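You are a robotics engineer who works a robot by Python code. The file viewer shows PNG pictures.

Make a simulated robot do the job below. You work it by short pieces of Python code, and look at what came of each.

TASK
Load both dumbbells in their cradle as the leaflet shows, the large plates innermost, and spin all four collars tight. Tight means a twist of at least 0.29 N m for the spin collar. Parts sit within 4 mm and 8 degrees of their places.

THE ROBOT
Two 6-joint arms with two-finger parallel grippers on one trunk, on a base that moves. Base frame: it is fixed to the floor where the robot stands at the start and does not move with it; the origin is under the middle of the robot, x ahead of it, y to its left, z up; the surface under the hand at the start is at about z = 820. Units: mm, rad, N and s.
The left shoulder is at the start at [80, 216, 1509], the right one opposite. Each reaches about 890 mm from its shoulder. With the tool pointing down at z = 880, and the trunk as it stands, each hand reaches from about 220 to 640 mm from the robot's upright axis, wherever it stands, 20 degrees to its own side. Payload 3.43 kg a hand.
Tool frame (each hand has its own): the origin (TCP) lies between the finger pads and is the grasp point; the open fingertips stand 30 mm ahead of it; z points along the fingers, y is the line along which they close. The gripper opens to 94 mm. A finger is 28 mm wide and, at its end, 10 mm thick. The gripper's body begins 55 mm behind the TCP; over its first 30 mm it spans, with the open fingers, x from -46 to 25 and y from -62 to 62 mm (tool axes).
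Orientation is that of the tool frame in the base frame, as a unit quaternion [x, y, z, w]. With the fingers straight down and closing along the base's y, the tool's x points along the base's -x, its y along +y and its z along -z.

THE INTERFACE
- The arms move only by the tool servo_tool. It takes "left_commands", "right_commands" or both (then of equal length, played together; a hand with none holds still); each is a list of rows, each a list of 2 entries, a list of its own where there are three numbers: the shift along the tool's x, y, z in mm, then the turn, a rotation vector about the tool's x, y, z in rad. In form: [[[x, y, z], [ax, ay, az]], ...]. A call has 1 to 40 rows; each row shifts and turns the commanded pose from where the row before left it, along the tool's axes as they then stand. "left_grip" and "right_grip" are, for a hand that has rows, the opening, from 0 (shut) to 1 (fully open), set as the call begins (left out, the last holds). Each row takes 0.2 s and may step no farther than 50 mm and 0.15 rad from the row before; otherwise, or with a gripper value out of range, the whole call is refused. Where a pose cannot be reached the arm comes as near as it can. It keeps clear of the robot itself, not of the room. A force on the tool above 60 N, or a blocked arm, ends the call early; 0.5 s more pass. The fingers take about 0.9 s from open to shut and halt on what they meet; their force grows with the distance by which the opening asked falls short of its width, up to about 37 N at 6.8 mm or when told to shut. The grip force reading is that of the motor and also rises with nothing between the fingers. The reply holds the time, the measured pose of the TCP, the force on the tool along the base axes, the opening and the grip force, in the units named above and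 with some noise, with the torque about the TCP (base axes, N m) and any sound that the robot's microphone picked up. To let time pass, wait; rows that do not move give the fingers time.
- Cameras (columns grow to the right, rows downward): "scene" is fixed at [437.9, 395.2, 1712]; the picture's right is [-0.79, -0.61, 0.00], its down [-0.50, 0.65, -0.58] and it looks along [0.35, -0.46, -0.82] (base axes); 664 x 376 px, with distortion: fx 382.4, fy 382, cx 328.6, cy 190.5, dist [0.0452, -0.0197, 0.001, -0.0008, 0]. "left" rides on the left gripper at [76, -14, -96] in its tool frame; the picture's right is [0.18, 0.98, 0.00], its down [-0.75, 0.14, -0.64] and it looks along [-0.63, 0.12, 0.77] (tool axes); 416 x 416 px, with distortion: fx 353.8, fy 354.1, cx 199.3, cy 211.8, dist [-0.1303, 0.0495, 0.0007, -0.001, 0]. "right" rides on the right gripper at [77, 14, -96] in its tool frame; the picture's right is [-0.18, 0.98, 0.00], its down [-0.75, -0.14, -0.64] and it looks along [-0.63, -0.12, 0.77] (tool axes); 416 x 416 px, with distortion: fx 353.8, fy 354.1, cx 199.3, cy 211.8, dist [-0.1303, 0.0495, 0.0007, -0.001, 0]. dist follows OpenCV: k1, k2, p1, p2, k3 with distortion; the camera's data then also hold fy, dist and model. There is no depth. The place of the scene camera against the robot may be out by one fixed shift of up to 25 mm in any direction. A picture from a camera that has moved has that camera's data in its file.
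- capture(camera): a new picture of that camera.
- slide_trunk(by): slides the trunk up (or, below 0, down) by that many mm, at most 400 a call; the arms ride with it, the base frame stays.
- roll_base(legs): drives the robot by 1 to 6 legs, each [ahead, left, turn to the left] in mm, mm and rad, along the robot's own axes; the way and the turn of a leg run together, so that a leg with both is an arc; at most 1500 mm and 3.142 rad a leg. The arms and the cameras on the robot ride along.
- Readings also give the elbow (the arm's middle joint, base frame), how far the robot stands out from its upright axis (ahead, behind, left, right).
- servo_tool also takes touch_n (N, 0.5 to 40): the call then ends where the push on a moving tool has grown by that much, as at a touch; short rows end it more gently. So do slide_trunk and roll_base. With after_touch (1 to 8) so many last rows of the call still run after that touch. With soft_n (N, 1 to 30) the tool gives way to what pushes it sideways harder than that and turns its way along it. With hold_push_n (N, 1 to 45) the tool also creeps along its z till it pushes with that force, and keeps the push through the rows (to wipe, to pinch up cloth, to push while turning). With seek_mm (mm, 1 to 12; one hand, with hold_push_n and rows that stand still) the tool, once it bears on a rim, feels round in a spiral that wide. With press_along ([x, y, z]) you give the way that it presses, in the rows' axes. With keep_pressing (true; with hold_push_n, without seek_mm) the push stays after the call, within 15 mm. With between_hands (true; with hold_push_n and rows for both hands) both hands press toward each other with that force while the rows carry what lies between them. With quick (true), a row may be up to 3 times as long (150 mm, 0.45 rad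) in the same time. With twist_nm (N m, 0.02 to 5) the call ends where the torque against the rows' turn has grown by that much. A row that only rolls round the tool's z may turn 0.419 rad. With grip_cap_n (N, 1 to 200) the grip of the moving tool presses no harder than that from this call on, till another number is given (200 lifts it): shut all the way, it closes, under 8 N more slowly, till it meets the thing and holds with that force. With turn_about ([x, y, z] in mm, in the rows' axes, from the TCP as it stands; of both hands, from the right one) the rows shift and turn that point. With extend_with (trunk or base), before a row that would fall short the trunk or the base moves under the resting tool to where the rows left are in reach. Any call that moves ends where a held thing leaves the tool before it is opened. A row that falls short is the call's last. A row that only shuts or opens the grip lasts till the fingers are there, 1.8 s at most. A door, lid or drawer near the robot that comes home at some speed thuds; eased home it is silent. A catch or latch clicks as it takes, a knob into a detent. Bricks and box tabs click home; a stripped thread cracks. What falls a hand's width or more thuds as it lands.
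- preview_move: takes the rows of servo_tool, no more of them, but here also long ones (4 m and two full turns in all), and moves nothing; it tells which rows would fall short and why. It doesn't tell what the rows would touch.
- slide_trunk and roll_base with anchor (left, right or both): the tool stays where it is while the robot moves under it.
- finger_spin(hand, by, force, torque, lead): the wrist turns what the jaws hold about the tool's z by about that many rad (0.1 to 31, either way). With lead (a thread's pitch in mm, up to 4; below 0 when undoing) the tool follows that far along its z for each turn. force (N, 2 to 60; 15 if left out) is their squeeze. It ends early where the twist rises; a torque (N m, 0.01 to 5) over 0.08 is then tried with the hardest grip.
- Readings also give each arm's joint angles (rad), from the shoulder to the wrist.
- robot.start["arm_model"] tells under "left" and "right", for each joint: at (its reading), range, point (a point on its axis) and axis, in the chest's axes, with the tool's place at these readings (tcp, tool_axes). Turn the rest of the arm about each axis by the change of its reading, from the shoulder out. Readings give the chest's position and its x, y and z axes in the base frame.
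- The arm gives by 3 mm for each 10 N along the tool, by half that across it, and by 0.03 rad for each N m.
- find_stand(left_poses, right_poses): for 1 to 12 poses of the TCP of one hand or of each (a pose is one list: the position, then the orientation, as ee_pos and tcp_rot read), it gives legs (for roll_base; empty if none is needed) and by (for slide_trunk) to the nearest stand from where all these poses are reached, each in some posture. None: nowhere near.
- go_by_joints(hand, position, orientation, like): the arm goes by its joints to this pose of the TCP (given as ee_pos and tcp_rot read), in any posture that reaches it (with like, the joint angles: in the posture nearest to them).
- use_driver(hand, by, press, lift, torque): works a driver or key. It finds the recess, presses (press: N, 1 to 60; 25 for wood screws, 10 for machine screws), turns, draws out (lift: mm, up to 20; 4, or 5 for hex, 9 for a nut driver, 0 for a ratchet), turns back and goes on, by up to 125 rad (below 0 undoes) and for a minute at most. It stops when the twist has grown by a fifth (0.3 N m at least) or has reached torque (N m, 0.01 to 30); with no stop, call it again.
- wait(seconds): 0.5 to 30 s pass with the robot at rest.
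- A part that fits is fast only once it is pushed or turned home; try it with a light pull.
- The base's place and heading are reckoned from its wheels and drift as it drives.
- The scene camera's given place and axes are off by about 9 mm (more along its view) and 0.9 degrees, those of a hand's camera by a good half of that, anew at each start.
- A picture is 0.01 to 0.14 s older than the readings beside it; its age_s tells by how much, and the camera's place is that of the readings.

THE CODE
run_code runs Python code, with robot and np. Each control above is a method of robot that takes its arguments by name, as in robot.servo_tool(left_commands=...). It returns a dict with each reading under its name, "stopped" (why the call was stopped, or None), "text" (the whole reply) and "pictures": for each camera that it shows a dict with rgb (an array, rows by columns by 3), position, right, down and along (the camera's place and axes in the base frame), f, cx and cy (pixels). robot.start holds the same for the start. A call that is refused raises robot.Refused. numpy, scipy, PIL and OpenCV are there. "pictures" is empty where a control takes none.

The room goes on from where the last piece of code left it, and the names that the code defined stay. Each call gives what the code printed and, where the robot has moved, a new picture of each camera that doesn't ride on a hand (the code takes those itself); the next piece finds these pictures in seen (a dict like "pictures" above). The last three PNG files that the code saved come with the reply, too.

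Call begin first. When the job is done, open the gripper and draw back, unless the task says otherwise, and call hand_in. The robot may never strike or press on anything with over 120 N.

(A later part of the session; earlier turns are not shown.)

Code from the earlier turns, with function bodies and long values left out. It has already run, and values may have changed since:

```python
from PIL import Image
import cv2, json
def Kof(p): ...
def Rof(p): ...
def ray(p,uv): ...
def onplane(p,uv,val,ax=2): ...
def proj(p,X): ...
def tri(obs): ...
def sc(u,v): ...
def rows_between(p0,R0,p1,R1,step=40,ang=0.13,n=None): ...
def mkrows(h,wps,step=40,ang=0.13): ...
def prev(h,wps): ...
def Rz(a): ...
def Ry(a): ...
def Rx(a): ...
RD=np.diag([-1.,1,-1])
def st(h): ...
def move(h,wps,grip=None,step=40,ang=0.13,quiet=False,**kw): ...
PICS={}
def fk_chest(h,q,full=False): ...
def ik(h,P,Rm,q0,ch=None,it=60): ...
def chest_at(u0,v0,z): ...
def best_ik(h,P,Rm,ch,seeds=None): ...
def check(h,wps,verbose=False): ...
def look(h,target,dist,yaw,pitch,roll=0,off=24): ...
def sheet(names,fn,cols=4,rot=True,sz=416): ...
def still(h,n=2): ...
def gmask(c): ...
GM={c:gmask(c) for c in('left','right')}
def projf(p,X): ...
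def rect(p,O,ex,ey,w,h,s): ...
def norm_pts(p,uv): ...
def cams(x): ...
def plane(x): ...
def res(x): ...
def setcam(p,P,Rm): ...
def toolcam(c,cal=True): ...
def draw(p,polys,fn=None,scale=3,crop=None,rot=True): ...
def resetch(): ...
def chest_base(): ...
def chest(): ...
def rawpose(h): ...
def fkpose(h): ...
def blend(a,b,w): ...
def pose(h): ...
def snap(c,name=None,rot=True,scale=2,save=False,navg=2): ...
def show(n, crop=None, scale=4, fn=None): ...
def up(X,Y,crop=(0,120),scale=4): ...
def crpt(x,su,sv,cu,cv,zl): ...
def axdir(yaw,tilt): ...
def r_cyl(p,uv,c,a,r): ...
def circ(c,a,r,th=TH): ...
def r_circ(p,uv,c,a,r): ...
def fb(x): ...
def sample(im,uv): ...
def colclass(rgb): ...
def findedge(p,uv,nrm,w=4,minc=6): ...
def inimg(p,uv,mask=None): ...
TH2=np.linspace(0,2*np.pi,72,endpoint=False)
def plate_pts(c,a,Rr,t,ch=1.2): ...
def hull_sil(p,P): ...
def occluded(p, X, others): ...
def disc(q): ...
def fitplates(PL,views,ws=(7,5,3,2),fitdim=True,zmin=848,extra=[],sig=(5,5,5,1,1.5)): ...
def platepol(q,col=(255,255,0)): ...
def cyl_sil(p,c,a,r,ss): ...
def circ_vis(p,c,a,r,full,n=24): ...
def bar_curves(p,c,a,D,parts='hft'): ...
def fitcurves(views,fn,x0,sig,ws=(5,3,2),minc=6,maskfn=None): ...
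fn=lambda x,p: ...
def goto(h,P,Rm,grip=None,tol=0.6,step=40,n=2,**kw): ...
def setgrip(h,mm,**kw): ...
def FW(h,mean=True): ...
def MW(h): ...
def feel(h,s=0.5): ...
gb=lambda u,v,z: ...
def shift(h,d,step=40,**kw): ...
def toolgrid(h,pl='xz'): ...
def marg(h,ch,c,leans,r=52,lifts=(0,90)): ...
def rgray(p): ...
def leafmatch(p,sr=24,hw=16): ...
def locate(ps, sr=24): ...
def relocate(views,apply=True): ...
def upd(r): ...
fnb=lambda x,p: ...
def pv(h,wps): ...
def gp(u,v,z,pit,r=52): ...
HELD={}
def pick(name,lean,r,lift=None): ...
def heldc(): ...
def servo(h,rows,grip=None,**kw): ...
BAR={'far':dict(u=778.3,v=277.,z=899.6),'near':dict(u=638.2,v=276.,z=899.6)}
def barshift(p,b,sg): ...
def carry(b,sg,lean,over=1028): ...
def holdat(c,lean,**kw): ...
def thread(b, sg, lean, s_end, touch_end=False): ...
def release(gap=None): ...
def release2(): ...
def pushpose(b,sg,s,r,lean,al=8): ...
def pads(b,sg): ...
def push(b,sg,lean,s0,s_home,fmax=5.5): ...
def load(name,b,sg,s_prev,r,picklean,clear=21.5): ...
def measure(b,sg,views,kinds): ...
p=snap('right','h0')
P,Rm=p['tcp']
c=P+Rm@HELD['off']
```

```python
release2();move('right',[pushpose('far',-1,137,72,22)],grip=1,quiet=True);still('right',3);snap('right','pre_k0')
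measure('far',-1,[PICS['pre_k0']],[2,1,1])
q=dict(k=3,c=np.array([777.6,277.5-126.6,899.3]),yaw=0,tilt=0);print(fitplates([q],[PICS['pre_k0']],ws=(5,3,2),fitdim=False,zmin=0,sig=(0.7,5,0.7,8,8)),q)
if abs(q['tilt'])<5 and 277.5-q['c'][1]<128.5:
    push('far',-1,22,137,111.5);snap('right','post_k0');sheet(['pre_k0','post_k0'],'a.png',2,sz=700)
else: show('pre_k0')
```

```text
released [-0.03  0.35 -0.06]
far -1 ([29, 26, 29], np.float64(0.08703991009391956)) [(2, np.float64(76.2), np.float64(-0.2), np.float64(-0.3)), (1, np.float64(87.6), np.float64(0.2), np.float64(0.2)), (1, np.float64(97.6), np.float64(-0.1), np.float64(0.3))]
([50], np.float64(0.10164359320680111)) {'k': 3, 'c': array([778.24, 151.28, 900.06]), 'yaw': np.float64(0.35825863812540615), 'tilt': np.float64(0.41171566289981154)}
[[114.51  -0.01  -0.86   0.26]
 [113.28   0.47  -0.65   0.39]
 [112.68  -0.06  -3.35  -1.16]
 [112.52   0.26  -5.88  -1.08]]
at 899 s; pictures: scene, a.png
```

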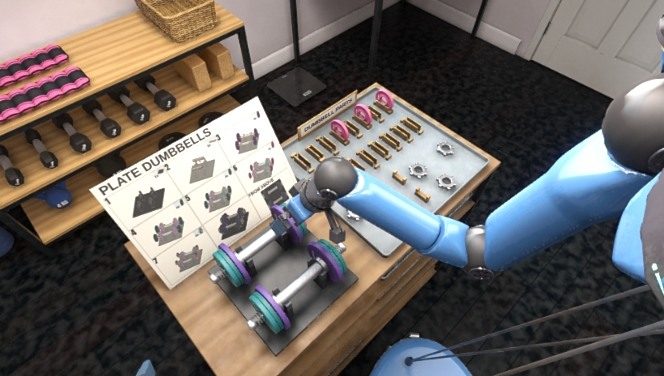

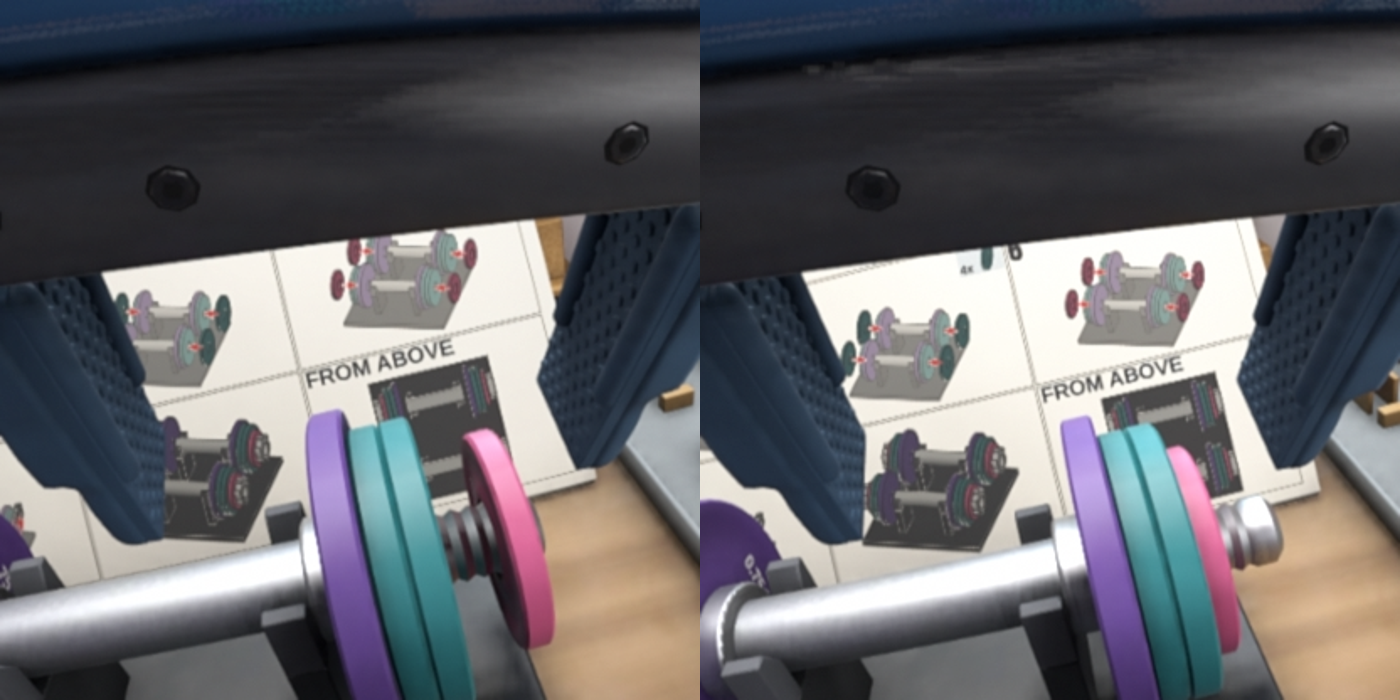

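```python
BAR['far']['u']=777.9
load('k1','far',1,102.6,52,32,clear=19.8);measure('far',1,[PICS['post_k1']],[2,1,1,3])
load('k2','near',-1,102.6,52,36,clear=19.8);measure('near',-1,[PICS['post_k2']],[2,1,1,3])
sheet(['pre_k1','post_k1','pre_k2','post_k2'],'a.png',2,sz=600)
```

```text
gripped k1 gap 8.9 F [ 0.32 -0.23 -0.16] off [-0.75  0.   51.8 ]
lifted [ 0.23 -0.35 -2.66] [ 0.02  0.04 -0.02] 8.9
[[143.07 777.7  901.37   0.15  -0.14  -0.34]
 [139.74 778.2  902.67  -0.34  -0.24  -0.24]
 [135.92 778.15 902.58  -0.23  -0.04   0.31]
 [131.51 777.48 902.46   0.46   0.58  -1.84]
 [127.   778.46 901.86  -0.11  -0.39   0.13]]
released [-0.16 -0.07  0.04]
[[114.39   0.41   0.74   0.41]
 [113.21  -0.02   0.94   0.77]
 [112.58  -0.41   2.41   0.59]
 [112.43  -0.19   6.08   0.07]]
far 1 ([26, 21, 34, 38], np.float64(0.3128004536040841)) [(2, np.float64(76.4), np.float64(-0.2), np.float64(-0.2)), (1, np.float64(88.0), np.float64(-0.9), np.float64(-0.6)), (1, np.float64(98.3), np.float64(0.5), np.float64(0.1)), (3, np.float64(109.0), np.float64(0.6), np.float64(-0.4))]
gripped k2 gap 9.3 F [-0.11  0.14  0.04] off [ 0.42  0.   52.54]
lifted [-0.09 -0.35 -2.54] [-0.05  0.1   0.02] 9.3
[[144.3  638.47 900.26  -0.17  -0.13  -0.22]
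 [139.48 638.36 900.41  -0.26   0.23   0.36]
 [135.18 638.22 900.84  -1.09  -0.39   0.72]
 [131.69 638.72 900.75  -1.21  -0.45   0.41]
 [128.05 637.43 900.59  -0.47  -0.76   2.43]
 [125.54 637.8  901.13  -0.46  -0.01   0.1 ]]
released [0.11 0.05 0.08]
[[115.77  -0.04  -1.27   0.8 ]
 [114.41   0.83  -1.1    0.  ]
 [112.4    0.46  -1.29   0.42]
 [112.35   0.62  -3.93   1.62]
 [112.51   0.55  -6.67   1.04]]
near -1 ([38, 0, 32, 35], np.float64(0.17012110697746669)) [(2, np.float64(76.4), np.float64(-0.1), np.float64(-0.2)), (1, np.float64(87.0), np.float64(0.0), np.float64(0.0)), (1, np.float64(97.0), np.float64(0.9), np.float64(0.5)), (3, np.float64(107.5), np.float64(0.7), np.float64(0.9))]
at 994 s; pictures: scene, a.png
```

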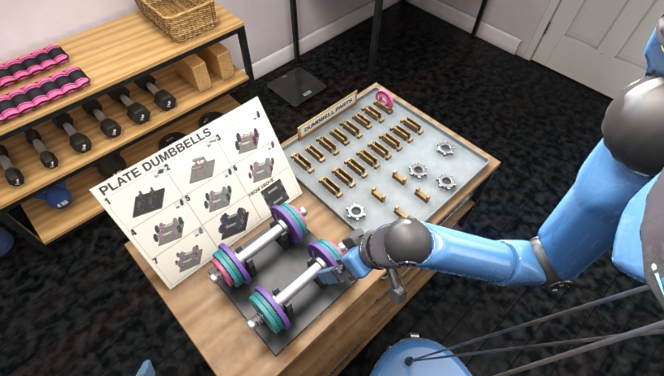

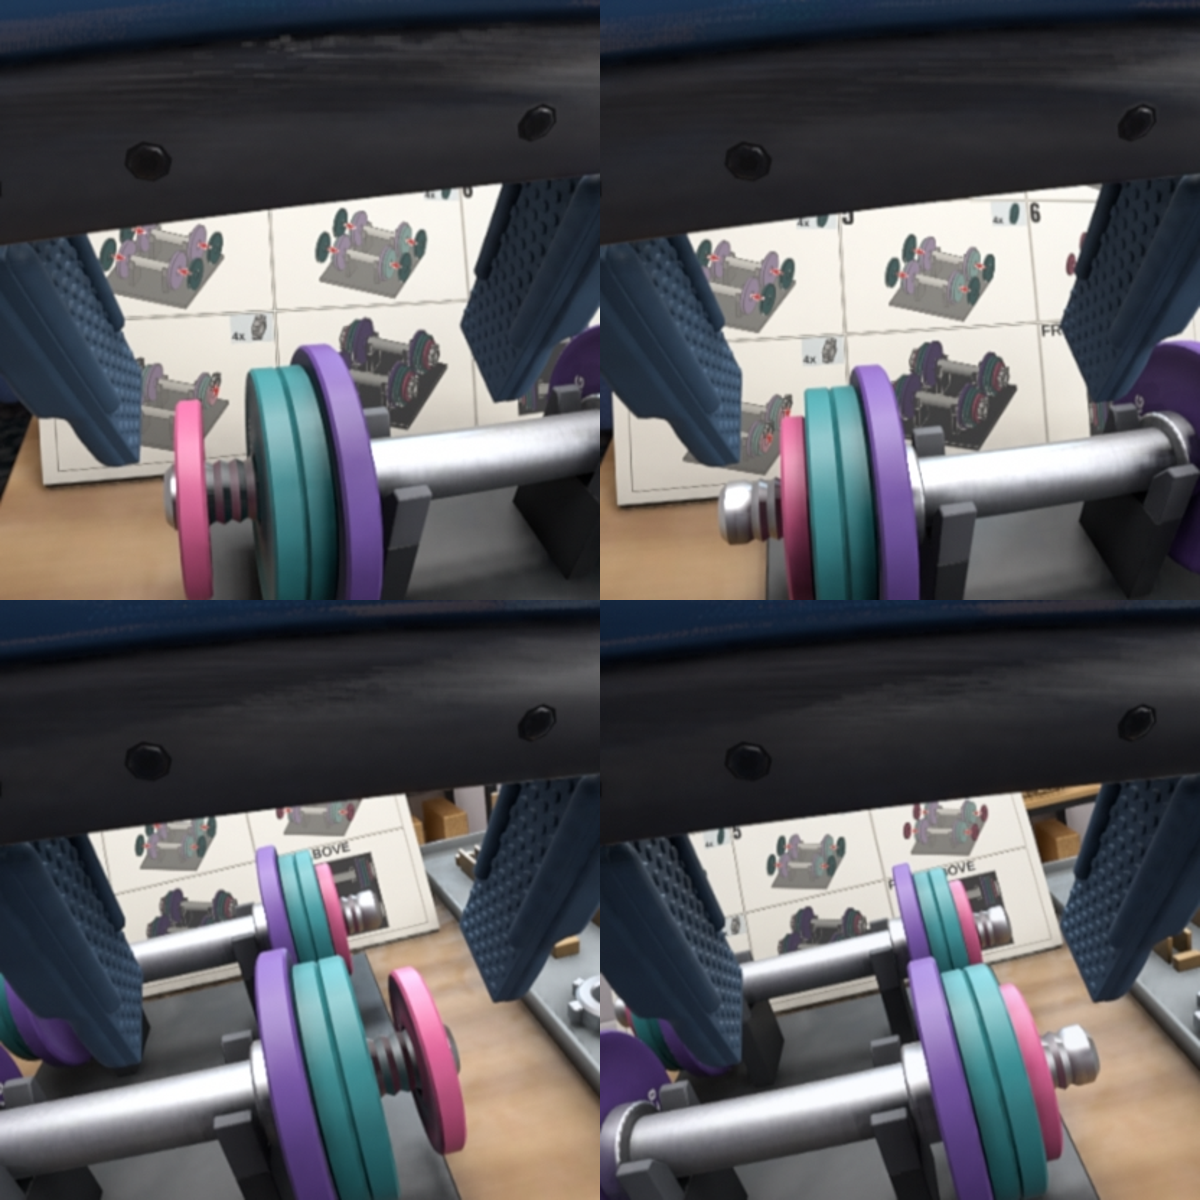

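```python
load('k3','near',1,102.6,52,43,clear=19.8);measure('near',1,[PICS['post_k3']],[2,1,1,3])
move('right',[((650,350,1048),Ry(-28)@RD),((720,40,1030),Ry(-22)@RD)],quiet=True)
names=[]
for i,(t,d,y,pi,ro) in enumerate([((705,10,835),210,0,2,0),((700,10,835),210,50,20,0),((670,-230,835),220,0,0,0),((700,-340,835),210,0,2,0),((670,-280,835),240,-45,20,0)]):
    P,Rm=look('right',t,d,y,pi,ro);m=check('right',[(P,Rm)]);print(P,m)
    if m>0.01: move('right',[(P,Rm)],quiet=True);upd(robot.wait(seconds=0.5));snap('right','c%d'%i);names.append('c%d'%i)
sheet(['post_k3']+names,'a.png',3,sz=550)
```

```text
gripped k3 gap 9.4 F [-0.49 -0.2   2.55] off [ 0.14  0.   51.95]
lifted [-0.11 -0.22 -2.36] [0.01 0.09 0.  ] 9.4
[[145.17 637.85 902.     0.44  -0.56  -0.08]
 [140.37 638.83 901.64  -0.38  -0.42   0.3 ]
 [136.39 637.75 901.93  -2.26   0.6    1.31]
 [131.82 637.44 901.88  -1.54  -0.13   0.23]
 [128.79 637.66 901.8   -0.86  -0.31   0.49]
 [126.07 637.47 901.7   -0.33  -0.02   0.3 ]]
released [ 0.43 -0.14 -0.34]
[[114.62   0.36   0.71   1.15]
 [113.07  -0.2    1.64  -0.18]
 [112.98  -0.54   2.71  -0.14]
 [112.36  -0.15   5.75  -0.61]]
near 1 ([21, 14, 16, 24], np.float64(0.10961100364072117)) [(2, np.float64(76.2), np.float64(-0.2), np.float64(-1.1)), (1, np.float64(86.8), np.float64(0.6), np.float64(-2.5)), (1, np.float64(99.1), np.float64(0.2), np.float64(0.3)), (3, np.float64(109.4), np.float64(0.6), np.float64(0.5))]
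[692.9   21.02 929.11] 0.10392131041961217
[665.47 -14.01 920.77] 0.17631560998868645
[ 657.16 -217.79  938.55] 0.04981737360611738
[ 687.9  -328.98  929.11] 0.10920430407055215
[ 636.99 -226.35  942.19] 0.21174850395156697
at 1060 s; pictures: scene, a.png
```

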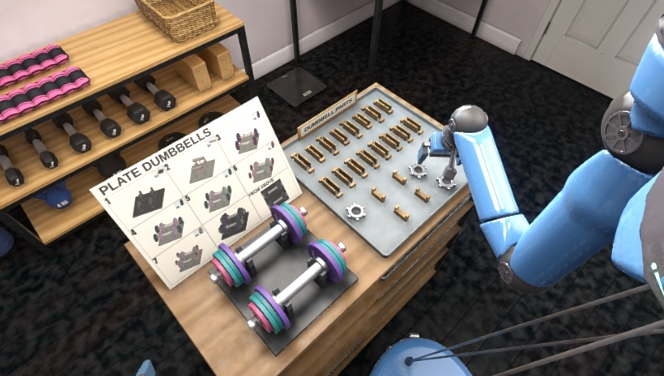

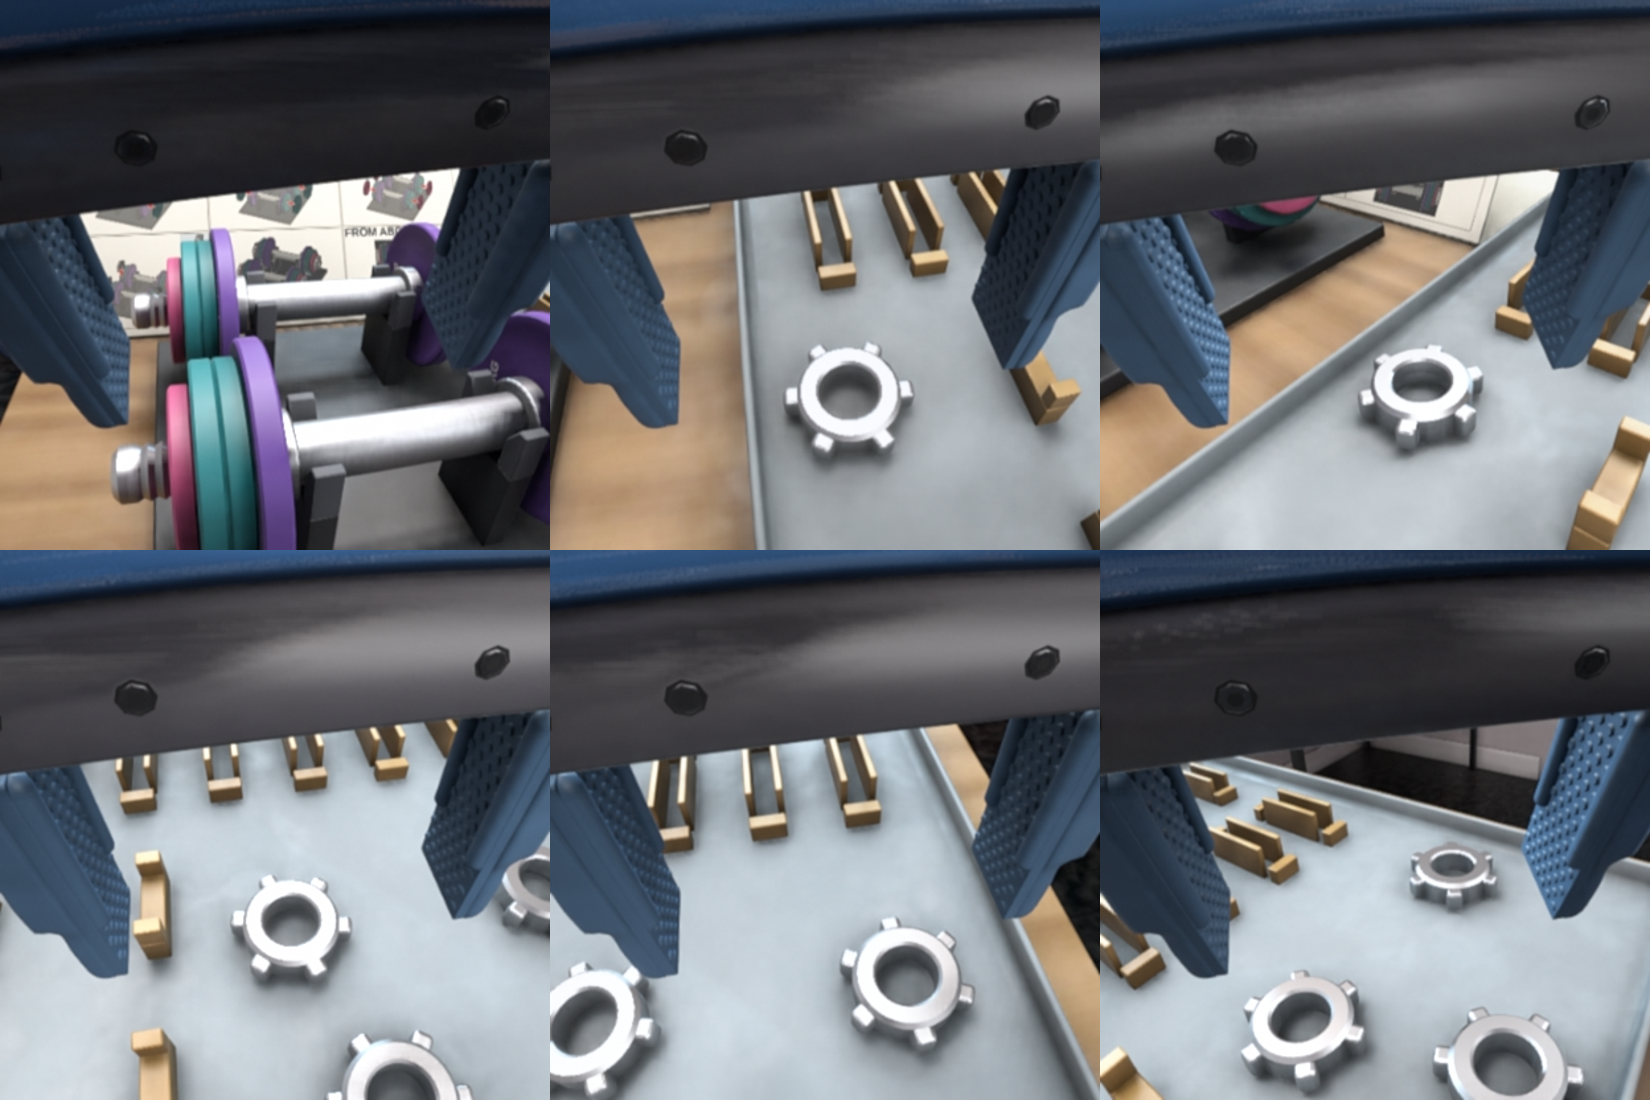

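```python
Z=np.array([0,0,1.])
def upc(X,Y,col,row): return (415-((X-550*col+0.5)*416/550-0.5),415-((Y-550*row+0.5)*416/550-0.5))
g=[tri([(PICS['c0'],upc(849,390,1,0)),(PICS['c1'],upc(1422,381,2,0))]),tri([(PICS['c2'],upc(291,919,0,1)),(PICS['c4'],upc(1300,1013,2,1))]),tri([(PICS['c3'],upc(906,974,1,1)),(PICS['c4'],upc(1453,863,2,1))]),tri([(PICS['b0'],up(1337,1028)),(PICS['c4'],upc(1507,1063,2,1))])]
for a in g: print(a)
ims=[]
for (X,_),n in zip(g,('c0','c2','c3','c4')):
    im,m=rect(PICS[n],np.array([X[0]+40,X[1]+40,g[0][0][2]]),np.array([0,-1.,0]),np.array([-1.,0,0]),80,80,8)
    for r in(13.5,22,28): cv2.circle(im,(320,320),int(r*8),(255,0,0),1)
    ims.append(im)
Image.fromarray(np.vstack([np.hstack(ims[:2]),np.hstack(ims[2:])])).save('a.png');show('c1',(170,230,320,360),9)
```

```text
(array([712.93,  13.47, 838.87]), [array([-0.1,  0.4]), array([ 0.3, -0.2])])
(array([ 688.04, -224.46,  842.58]), [array([0.1, 0.1]), array([-0.2, -0.1])])
(array([ 686.3 , -354.89,  841.31]), [array([0. , 0.1]), array([-0., -0.])])
(array([ 606.02, -250.93,  840.37]), [array([0.2, 1.3]), array([-1.2, -1. ])])
at 1060 s; pictures: a.png, c1.png
```

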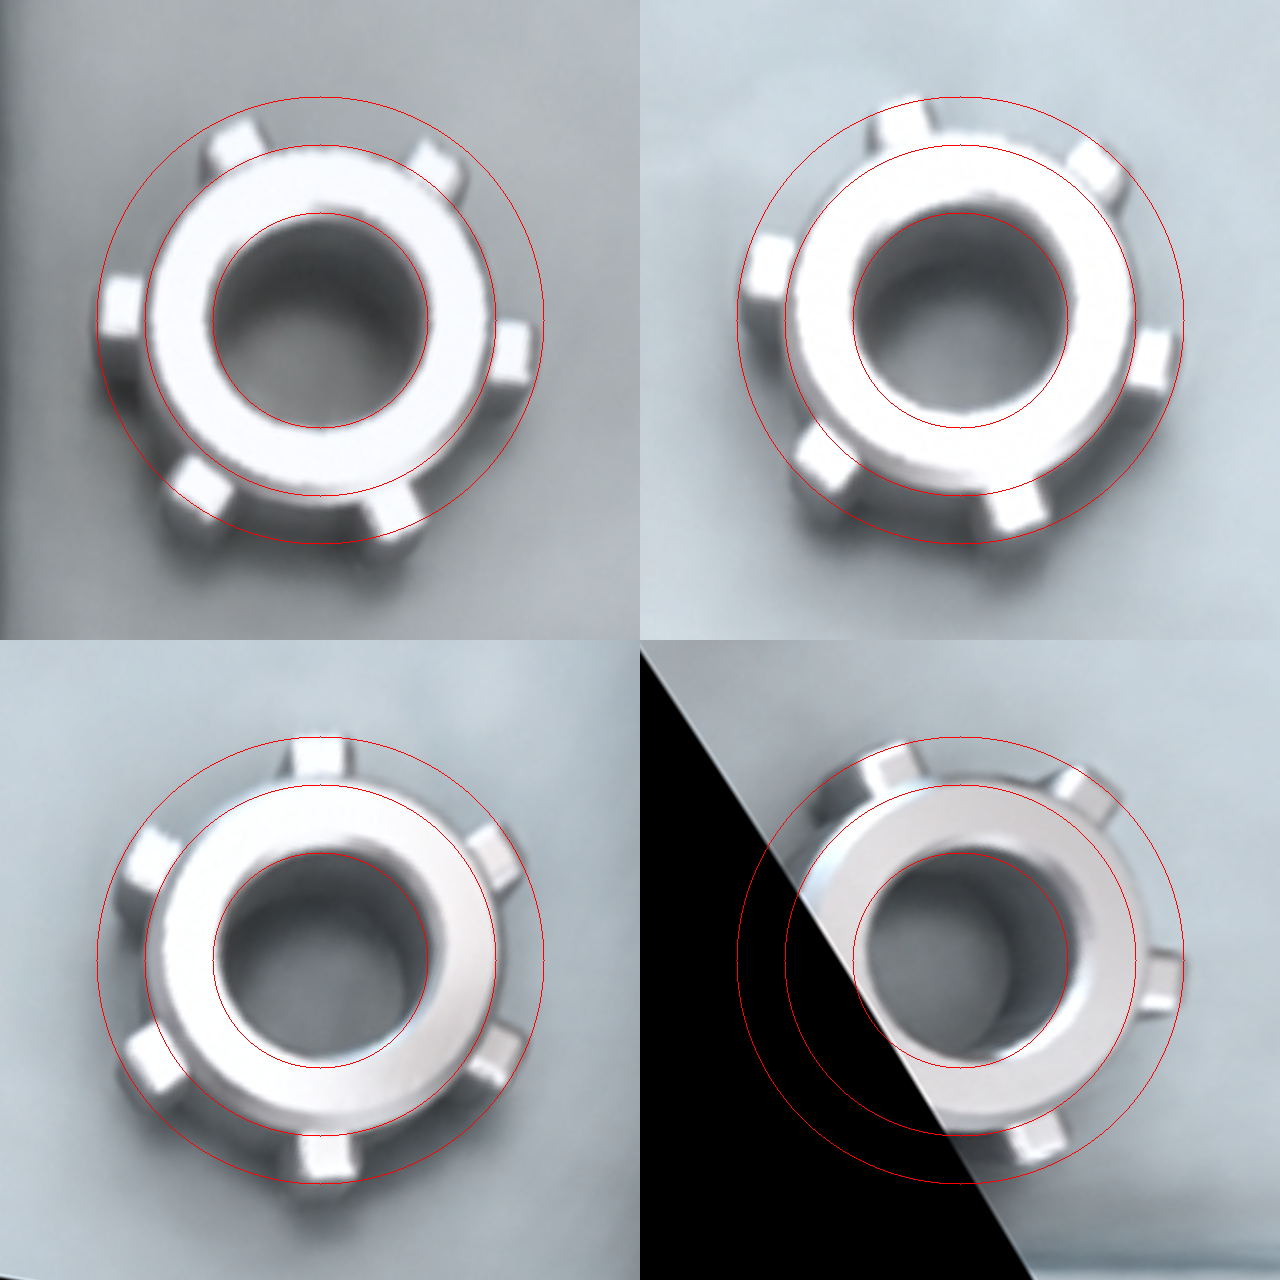

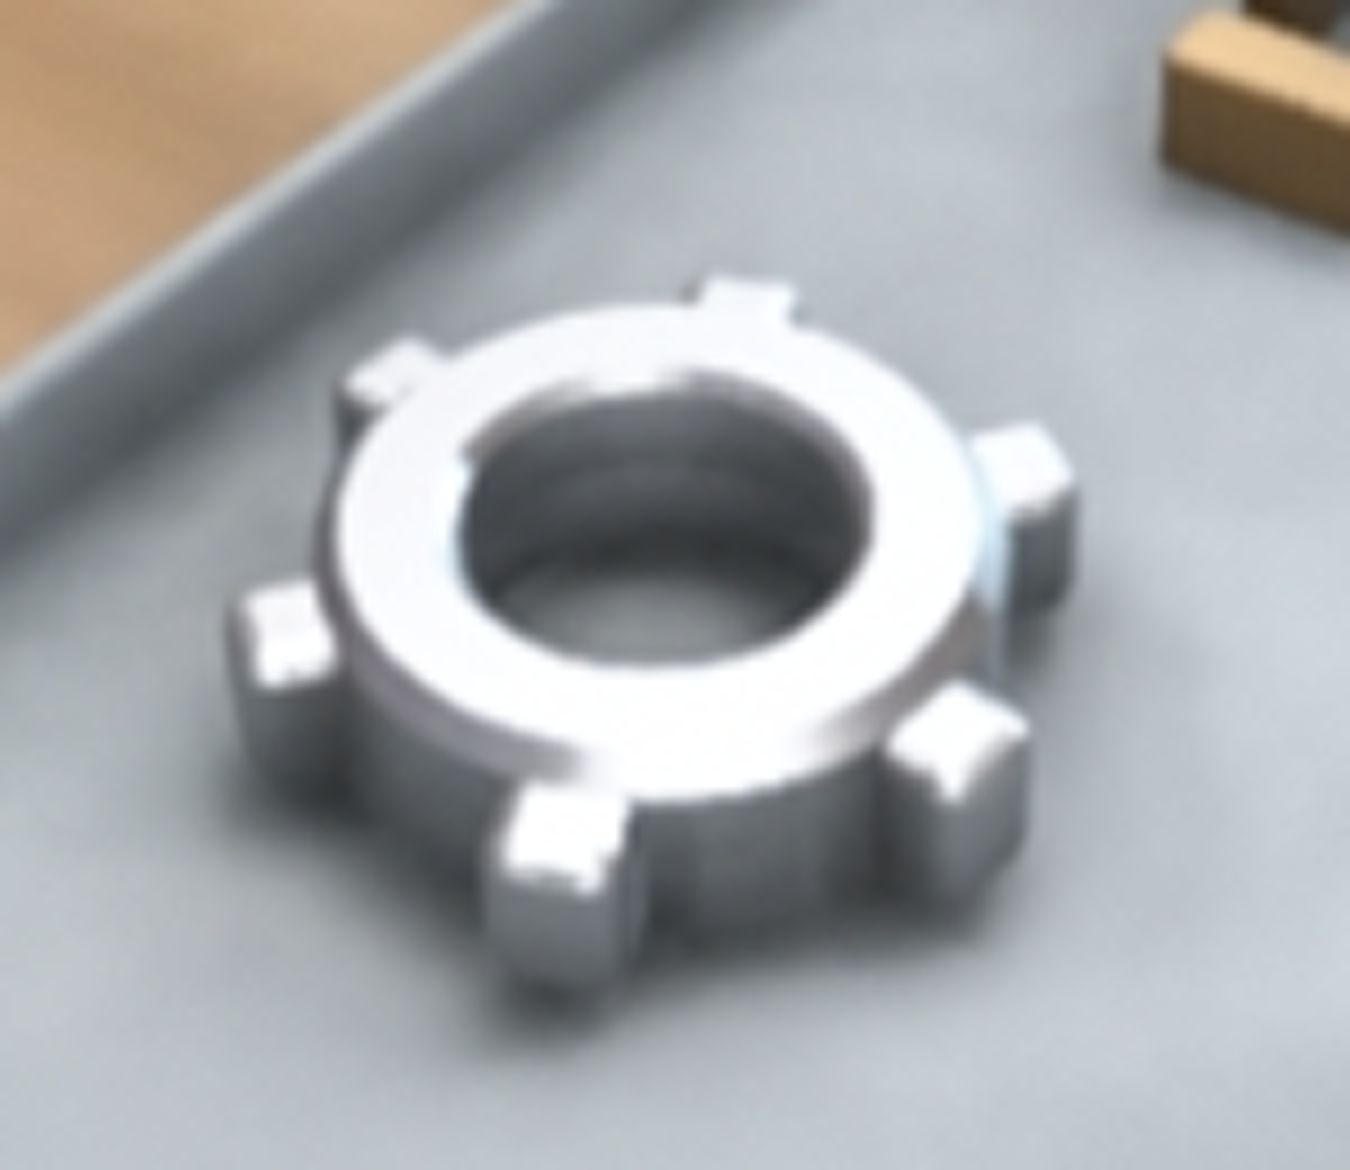

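```python
# bar rest prong top (near prong of far-left rest) and teal holder wall top
print('rest',tri([(PICS['t0'],up(770,785)),(PICS['t1'],up(810,675)),(PICS['t2'],up(753,1040))]))
print('wall',tri([(PICS['t7'],up(1266,955)),(PICS['cl6'],up(1375,373)),(PICS['cl9'],up(1405,277))]))
print('wall foot',tri([(PICS['t7'],up(1262,1058)),(PICS['cl6'],up(1362,433)),(PICS['cl9'],up(1390,333))]))
pol=[(np.array([[u,v,z] for u in range(600,900,10)]),col) for v,z,col in((62,836,(255,0,0)),(62,842,(255,255,0)))]
ims=[draw(PICS[n],pol,None,2,(0,0,416,296)) for n in('c0','c1','cl6','t7')]
Image.fromarray(np.vstack([np.hstack(ims[:2]),np.hstack(ims[2:4])])).save('a.png')
```

```text
rest (array([689.35, -70.67, 851.11]), [array([0.4, 0.2]), array([ 0. , -0.3]), array([-0.2,  0.3])])
wall (array([796.54,  12.17, 847.75]), [array([ 0.5, -0.9]), array([-0.1, -0.1]), array([-0.4,  0.4])])
wall foot (array([796.19,  12.63, 824.75]), [array([-1.2,  0.6]), array([ 0.5, -0.1]), array([ 0.3, -0. ])])
at 1060 s; pictures: a.png
```

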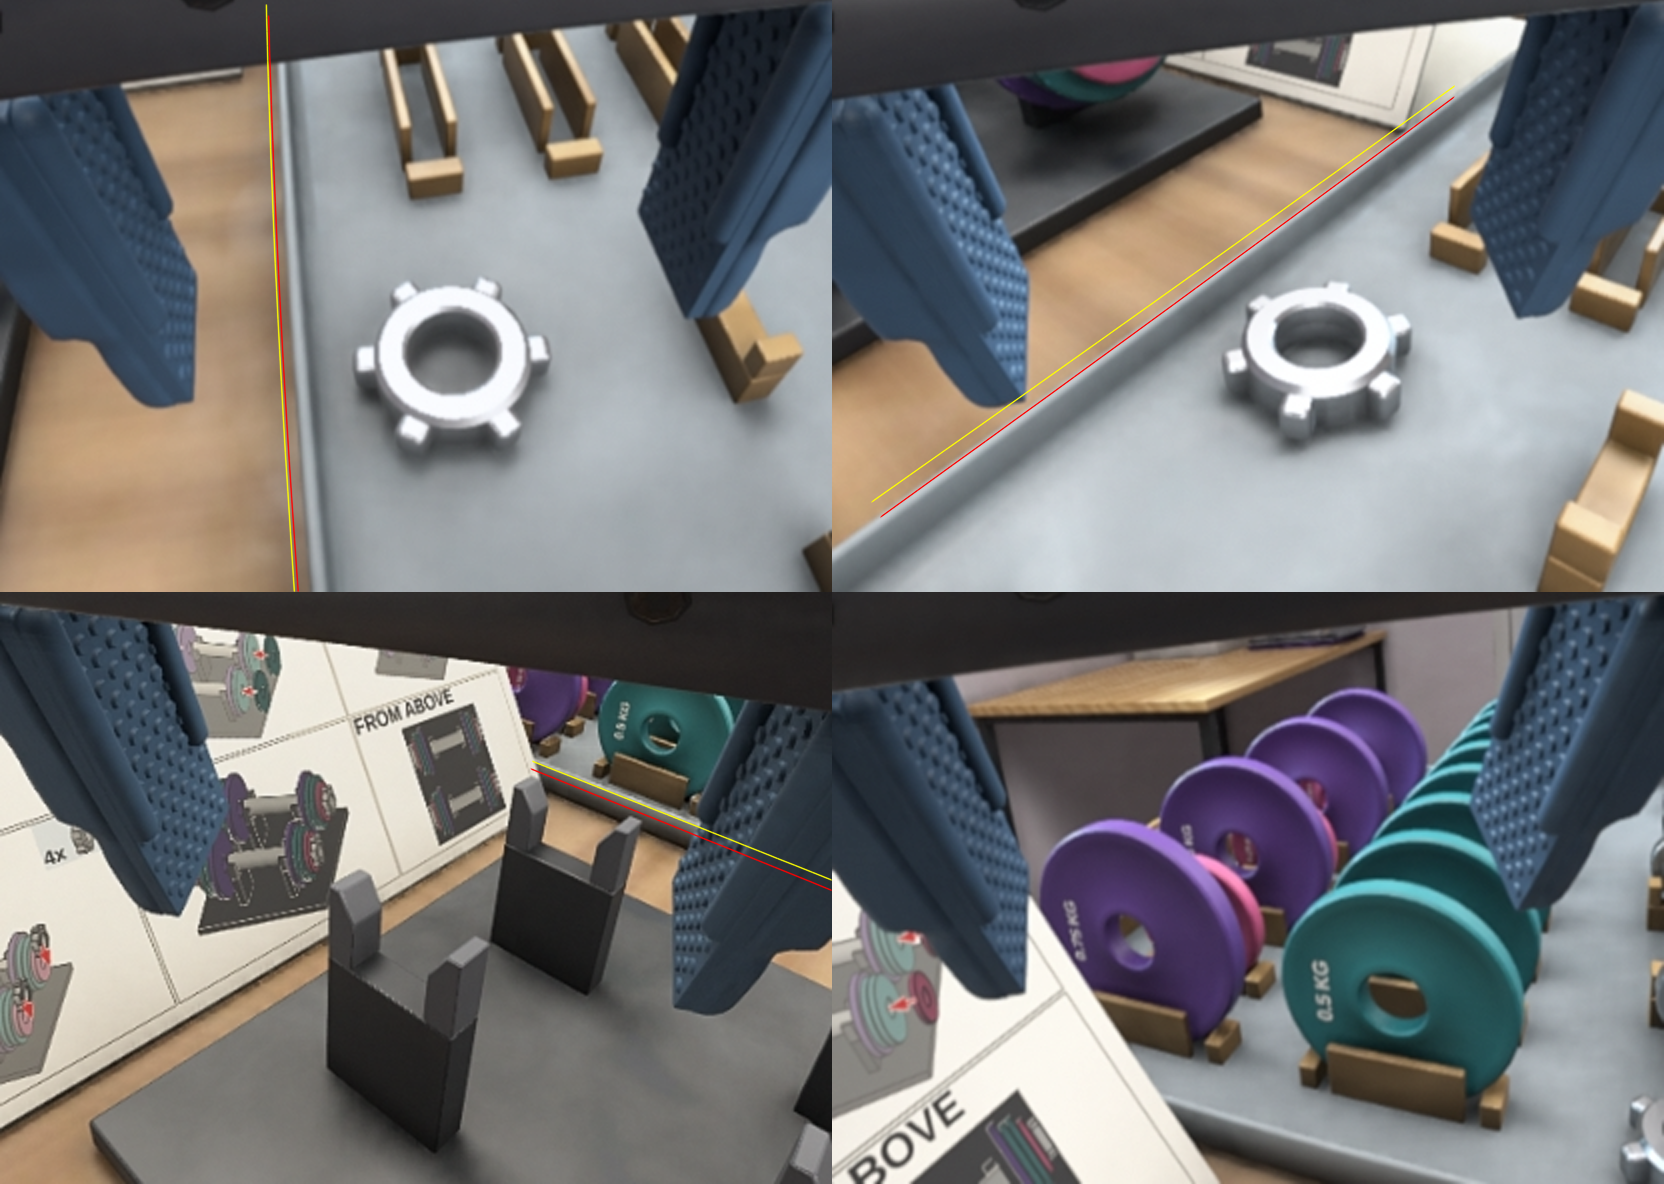

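```python
RH={-1:np.array([[0,0,1],[1,0,0],[0,1,0.]]).T, 1:np.array([[0,0,1],[-1,0,0],[0,-1,0.]]).T}
def ikall(h,P,Rm,ch):
    out=[]
    for q5 in(-1.5,1.5,0):
        for q6 in(-1.3,1.3):
            for q7 in(-2,0,2):
                q,e,m=ik(h,P,Rm,[0,0.3,0,1.3,q5,q6,q7],ch,40)
                if e<1 and not any(np.abs(q-o).max()<0.05 for o in out): out.append(q)
    return out
for ch in((np.array([195,161,1414.]),Rz(14)),chest_at(225,277,1414),chest_at(225,277,1340)):
    print(ch[0])
    for h,sg in(('right',-1),('left',1)):
        for u in(638,778):
            for q in ikall(h,(u,277+sg*160,900),RH[sg],ch): 
                print('  ',h,u,q,'elbow',ch[0]+ch[1]@fk_chest(h,q,True)[2][2])
```

```text
[ 195.  161. 1414.]
   right 638 [ 0.43  0.    0.    1.19 -1.64  1.74 -1.96] elbow [ 361.54  -35.9  1051.88]
   right 638 [ 0.43  0.    0.    1.19  1.5  -1.74  1.19] elbow [ 361.59  -35.91 1051.89]
[ 225.  277. 1414.]
   right 638 [ 0.42  0.15  0.    1.01 -1.75  1.96 -2.02] elbow [ 385.94   24.99 1060.98]
   right 638 [ 0.42  0.15  0.    1.01  1.39 -1.95  1.12] elbow [ 385.99   24.97 1061.  ]
   left 638 [ 0.42  0.14  0.    1.01 -1.75  1.95 -2.02] elbow [ 385.84  529.09 1060.98]
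   left 638 [ 0.42  0.14  0.    1.01  1.39 -1.96  1.12] elbow [ 385.91  529.14 1061.  ]
[ 225.  277. 1340.]
   right 638 [ 0.42  0.05  0.    1.38  1.51 -1.99  1.42] elbow [355.65  38.56 980.23]
   right 638 [ 0.42  0.05  0.    1.38 -1.63  1.99 -1.72] elbow [355.61  38.58 980.23]
   right 778 [ 0.31  0.51  0.    0.71  1.46 -1.86  1.21] elbow [ 505.16   -1.86 1042.75]
   right 778 [ 0.31  0.51  0.    0.71 -1.68  1.86 -1.93] elbow [ 505.18   -1.87 1042.77]
   left 638 [ 0.42  0.05  0.    1.38  1.51 -1.99  1.42] elbow [355.57 515.54 980.24]
   left 638 [ 0.42  0.05  0.    1.38 -1.63  1.99 -1.72] elbow [355.51 515.5  980.23]
   left 778 [ 0.31  0.51  0.    0.71  1.46 -1.86  1.21] elbow [ 505.07  555.99 1042.71]
   left 778 [ 0.31  0.51  0.    0.71 -1.68  1.86 -1.93] elbow [ 505.07  555.95 1042.7 ]
at 1060 s; pictures: none, as the robot has not moved
```

```python
def colfit(views,c0,zt=840.2,fixz=0.05):
    fn=lambda x,p:[circ(x[:3],Z,x[3],TH2),circ(x[:3],Z,x[4],TH2)]
    x,info=fitcurves(views,fn,[c0[0],c0[1],zt,21.2,13.6],[4,4,fixz,0.5,0.5],ws=(4,3,2),minc=4)
    zs=0;th=np.radians(np.arange(360.))
    for p in views:
        for r in(24.5,25.5):
            uv=projf(p,np.c_[x[0]+r*np.cos(th),x[1]+r*np.sin(th),np.full(360,x[2]-2)]);ok=inimg(p,uv)
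            if ok.all(): g=sample(p['rgb'],uv).mean(1);zs+=((g-g.mean())*np.exp(6j*th)).sum()
    return x,np.degrees(np.angle(zs))/6,info
CV=[('c0','c1'),('c2','c4'),('c3','c4'),('b0','c4')]
COL=[]
for (X,_),vs in zip(g,CV):
    print(colfit([PICS[n] for n in vs],X,fixz=3));COL.append(colfit([PICS[n] for n in vs],X));print('   ',COL[-1])
def colpol(c,ph,Rm=np.eye(3),h=2):
    pol=[(c+circ(np.zeros(3),Z,r)@Rm.T,(255,0,0)) for r in(13.6,21.2)]
    for k in range(6): pol.append((c+(np.array([[22.5,3.5,-h],[27.3,3.5,-h],[27.3,-3.5,-h],[22.5,-3.5,-h]])@Rz(ph+60*k).T)@Rm.T,(255,0,0)))
    return pol
draw(PICS['c4'],sum([colpol(x[:3],ph) for x,ph,_ in COL],[]),'a.png',4,(0,0,416,296));
```

```text
(array([712.52,  13.84, 840.56,  20.7 ,  13.97]), np.float64(23.890745607230585), (255, 0.15))
    (array([712.53,  13.84, 840.55,  20.7 ,  13.97]), np.float64(23.891204941261435), (255, 0.15))
(array([ 689.33, -224.7 ,  840.2 ,   20.81,   13.54]), np.float64(16.343890247985886), (253, 0.4))
    (array([ 689.12, -224.63,  840.2 ,   20.9 ,   13.36]), np.float64(16.325439602822076), (252, 0.46))
(array([ 687.11, -355.48,  839.05,   22.37,   13.21]), np.float64(0.028720346195780275), (275, 0.39))
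    (array([ 687.11, -355.48,  839.06,   22.38,   13.21]), np.float64(0.026175718347882612), (274, 0.39))
(array([ 606.8 , -251.01,  841.13,   20.62,   13.15]), np.float64(0.0), (242, 0.47))
    (array([ 606.84, -251.1 ,  840.95,   20.63,   13.15]), np.float64(0.0), (239, 0.47))
at 1060 s; pictures: a.png
```

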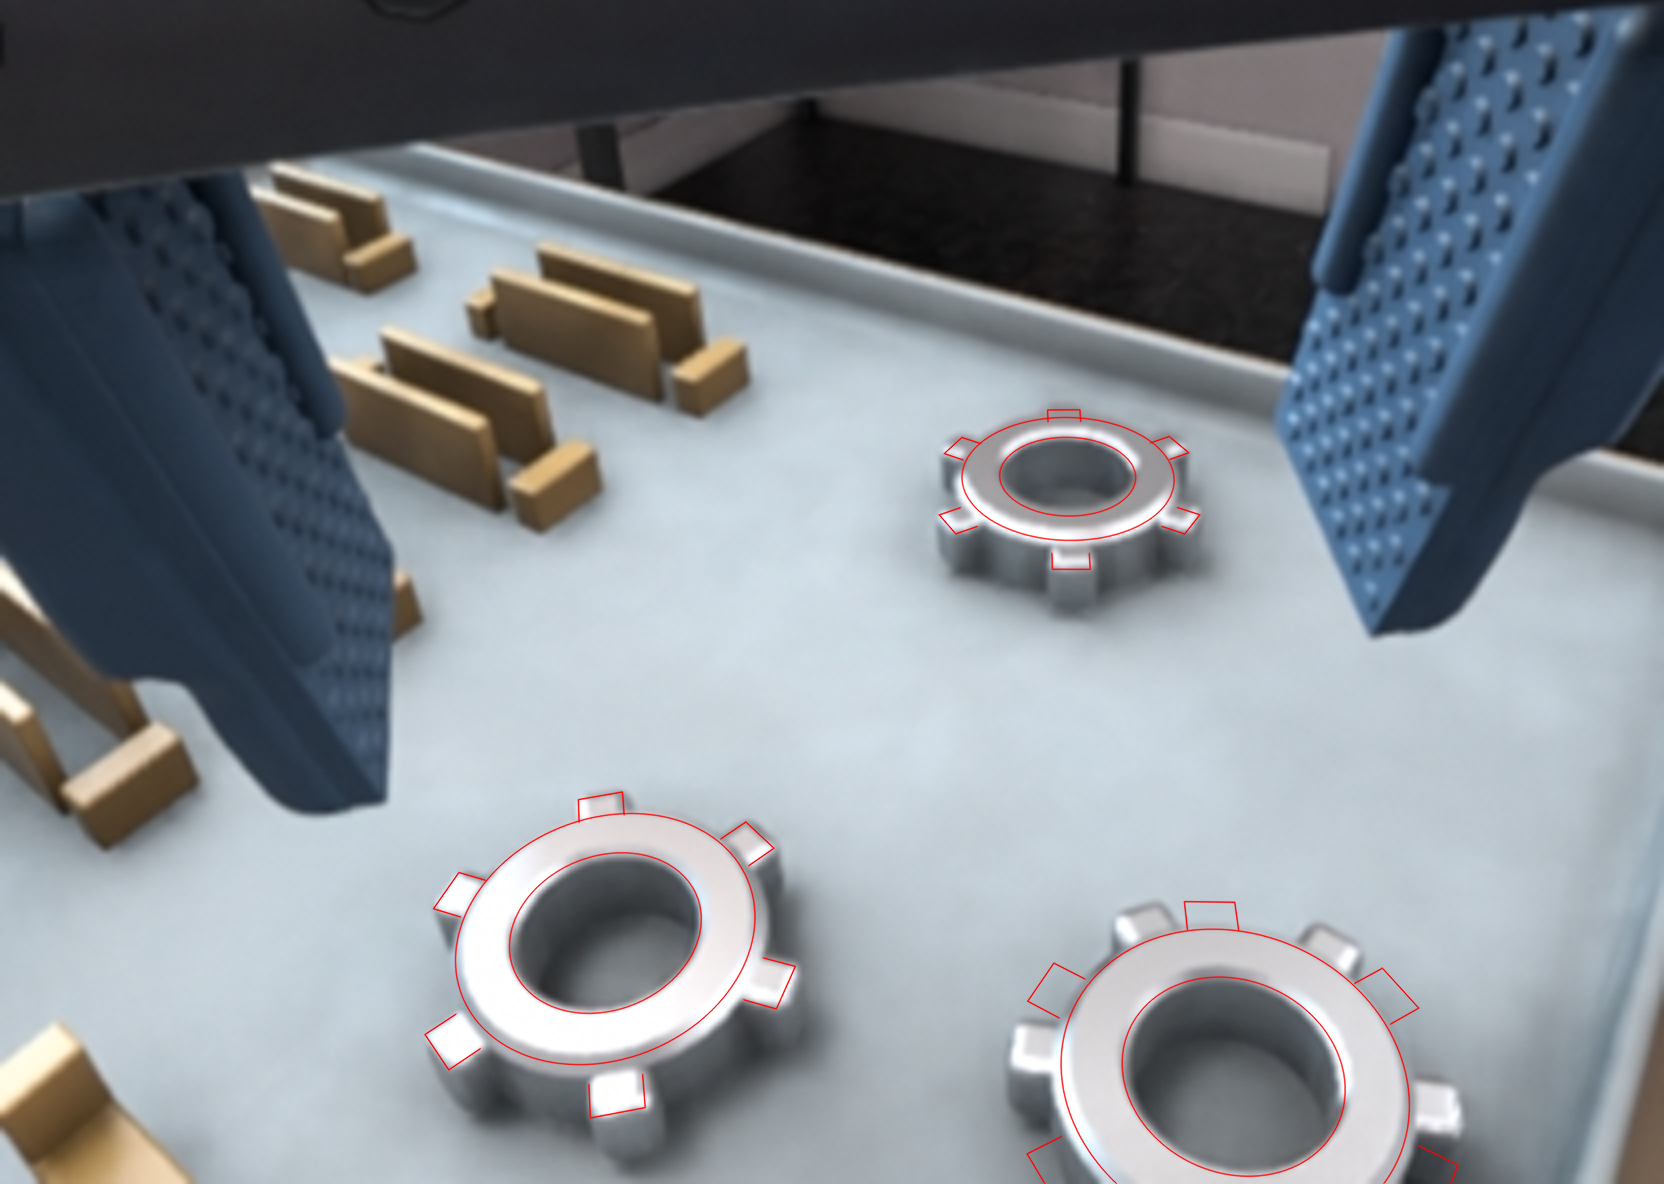

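```python
Rv=Rz(-37)@RD
w=[((600,-245,905),Rv)];print(check('right',w))
move('right',w,grip=68/94);upd(robot.wait(seconds=0.5));p=snap('right','c5')
GM0=dict(GM)
def gapmask(c,gap):
    m=GM0[c].copy();tc=toolcam(c)
    for s in(-1,1):
        B=np.array([[x,s*(gap/2+y),z] for x in(-15,15) for y,z in((-1,31.5),(11,31.5),(17,9),(21,-45),(-3.5,-45),(-3.5,10))])
        uv=projf(tc,B);cv2.fillConvexPoly(m,cv2.convexHull(np.round(uv).astype(np.int32)),0)
    return m
p['mask']=gapmask('right',68)
x,ph,info=colfit([p,PICS['c4'],PICS['b0']],COL[3][0]);print(x,ph,info)
draw(p,colpol(x[:3],ph if ph else 23),'a.png',3,(0,0,416,296))
w=[((607,-251,856),Rv),((607,-251,915),Rv),((638,-60,960),Rx(45)@Rz(-90)@RD),((638,70,925),RH[-1]),((638,100,900),RH[-1]),((638,135,900),RH[-1]),(None,RH[-1]@Rz(35)),(None,RH[-1]@Rz(-35))]
print(check('right',w,True),pv('right',w))
```

```text
0.13840516811782377
right at [ 600.06 -245.62  905.29] err [ 0.06 -0.62  0.29] deg [ 0.6  -0.29  0.1 ] F [-0.6, -0.1, -0.6] gap 67.8
[ 606.82 -251.6   840.2    20.56   13.36] 21.515325125341306 (378, 0.67)
[ 607. -251.  856.] [ 0.91  0.01  0.    1.7   0.   -1.71 -0.02] 0.0 0.29
[ 607. -251.  915.] [ 0.91  0.03  0.    1.87  0.   -1.9  -0.02] 0.0 0.11
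[638. -60. 960.] [ 0.76  0.02  0.    1.83  0.81 -2.01  1.41] 35.1 0.0
[638.  70. 925.] [ 0.57  0.    0.    1.27  1.47 -1.88  1.26] 0.1 0.13
[638. 100. 900.] [ 0.48  0.01  0.    1.17  1.48 -1.79  1.18] 0.0 0.22
[638. 135. 900.] [ 0.37 -0.    0.    1.2   1.52 -1.69  1.19] 0.0 0.32
[638. 135. 900.] [ 0.37 -0.    0.    1.19  1.52 -1.69  1.8 ] 0.1 0.32
[638. 135. 900.] [ 0.37 -0.    0.    1.2   1.52 -1.69  0.58] 0.1 0.32
-57.80539960262738 right hand would fall short: row 3, 4, 5, 6, 7, 8, 9, 10, 11, 12, 13, 14, 15 (row 3: joint 5 at its end (1 is at the shoulder); short by 34.0 mm and 0.209 rad; another posture of the arm reaches the last pose; with extend_with the
at 1062 s; pictures: scene, a.png
```

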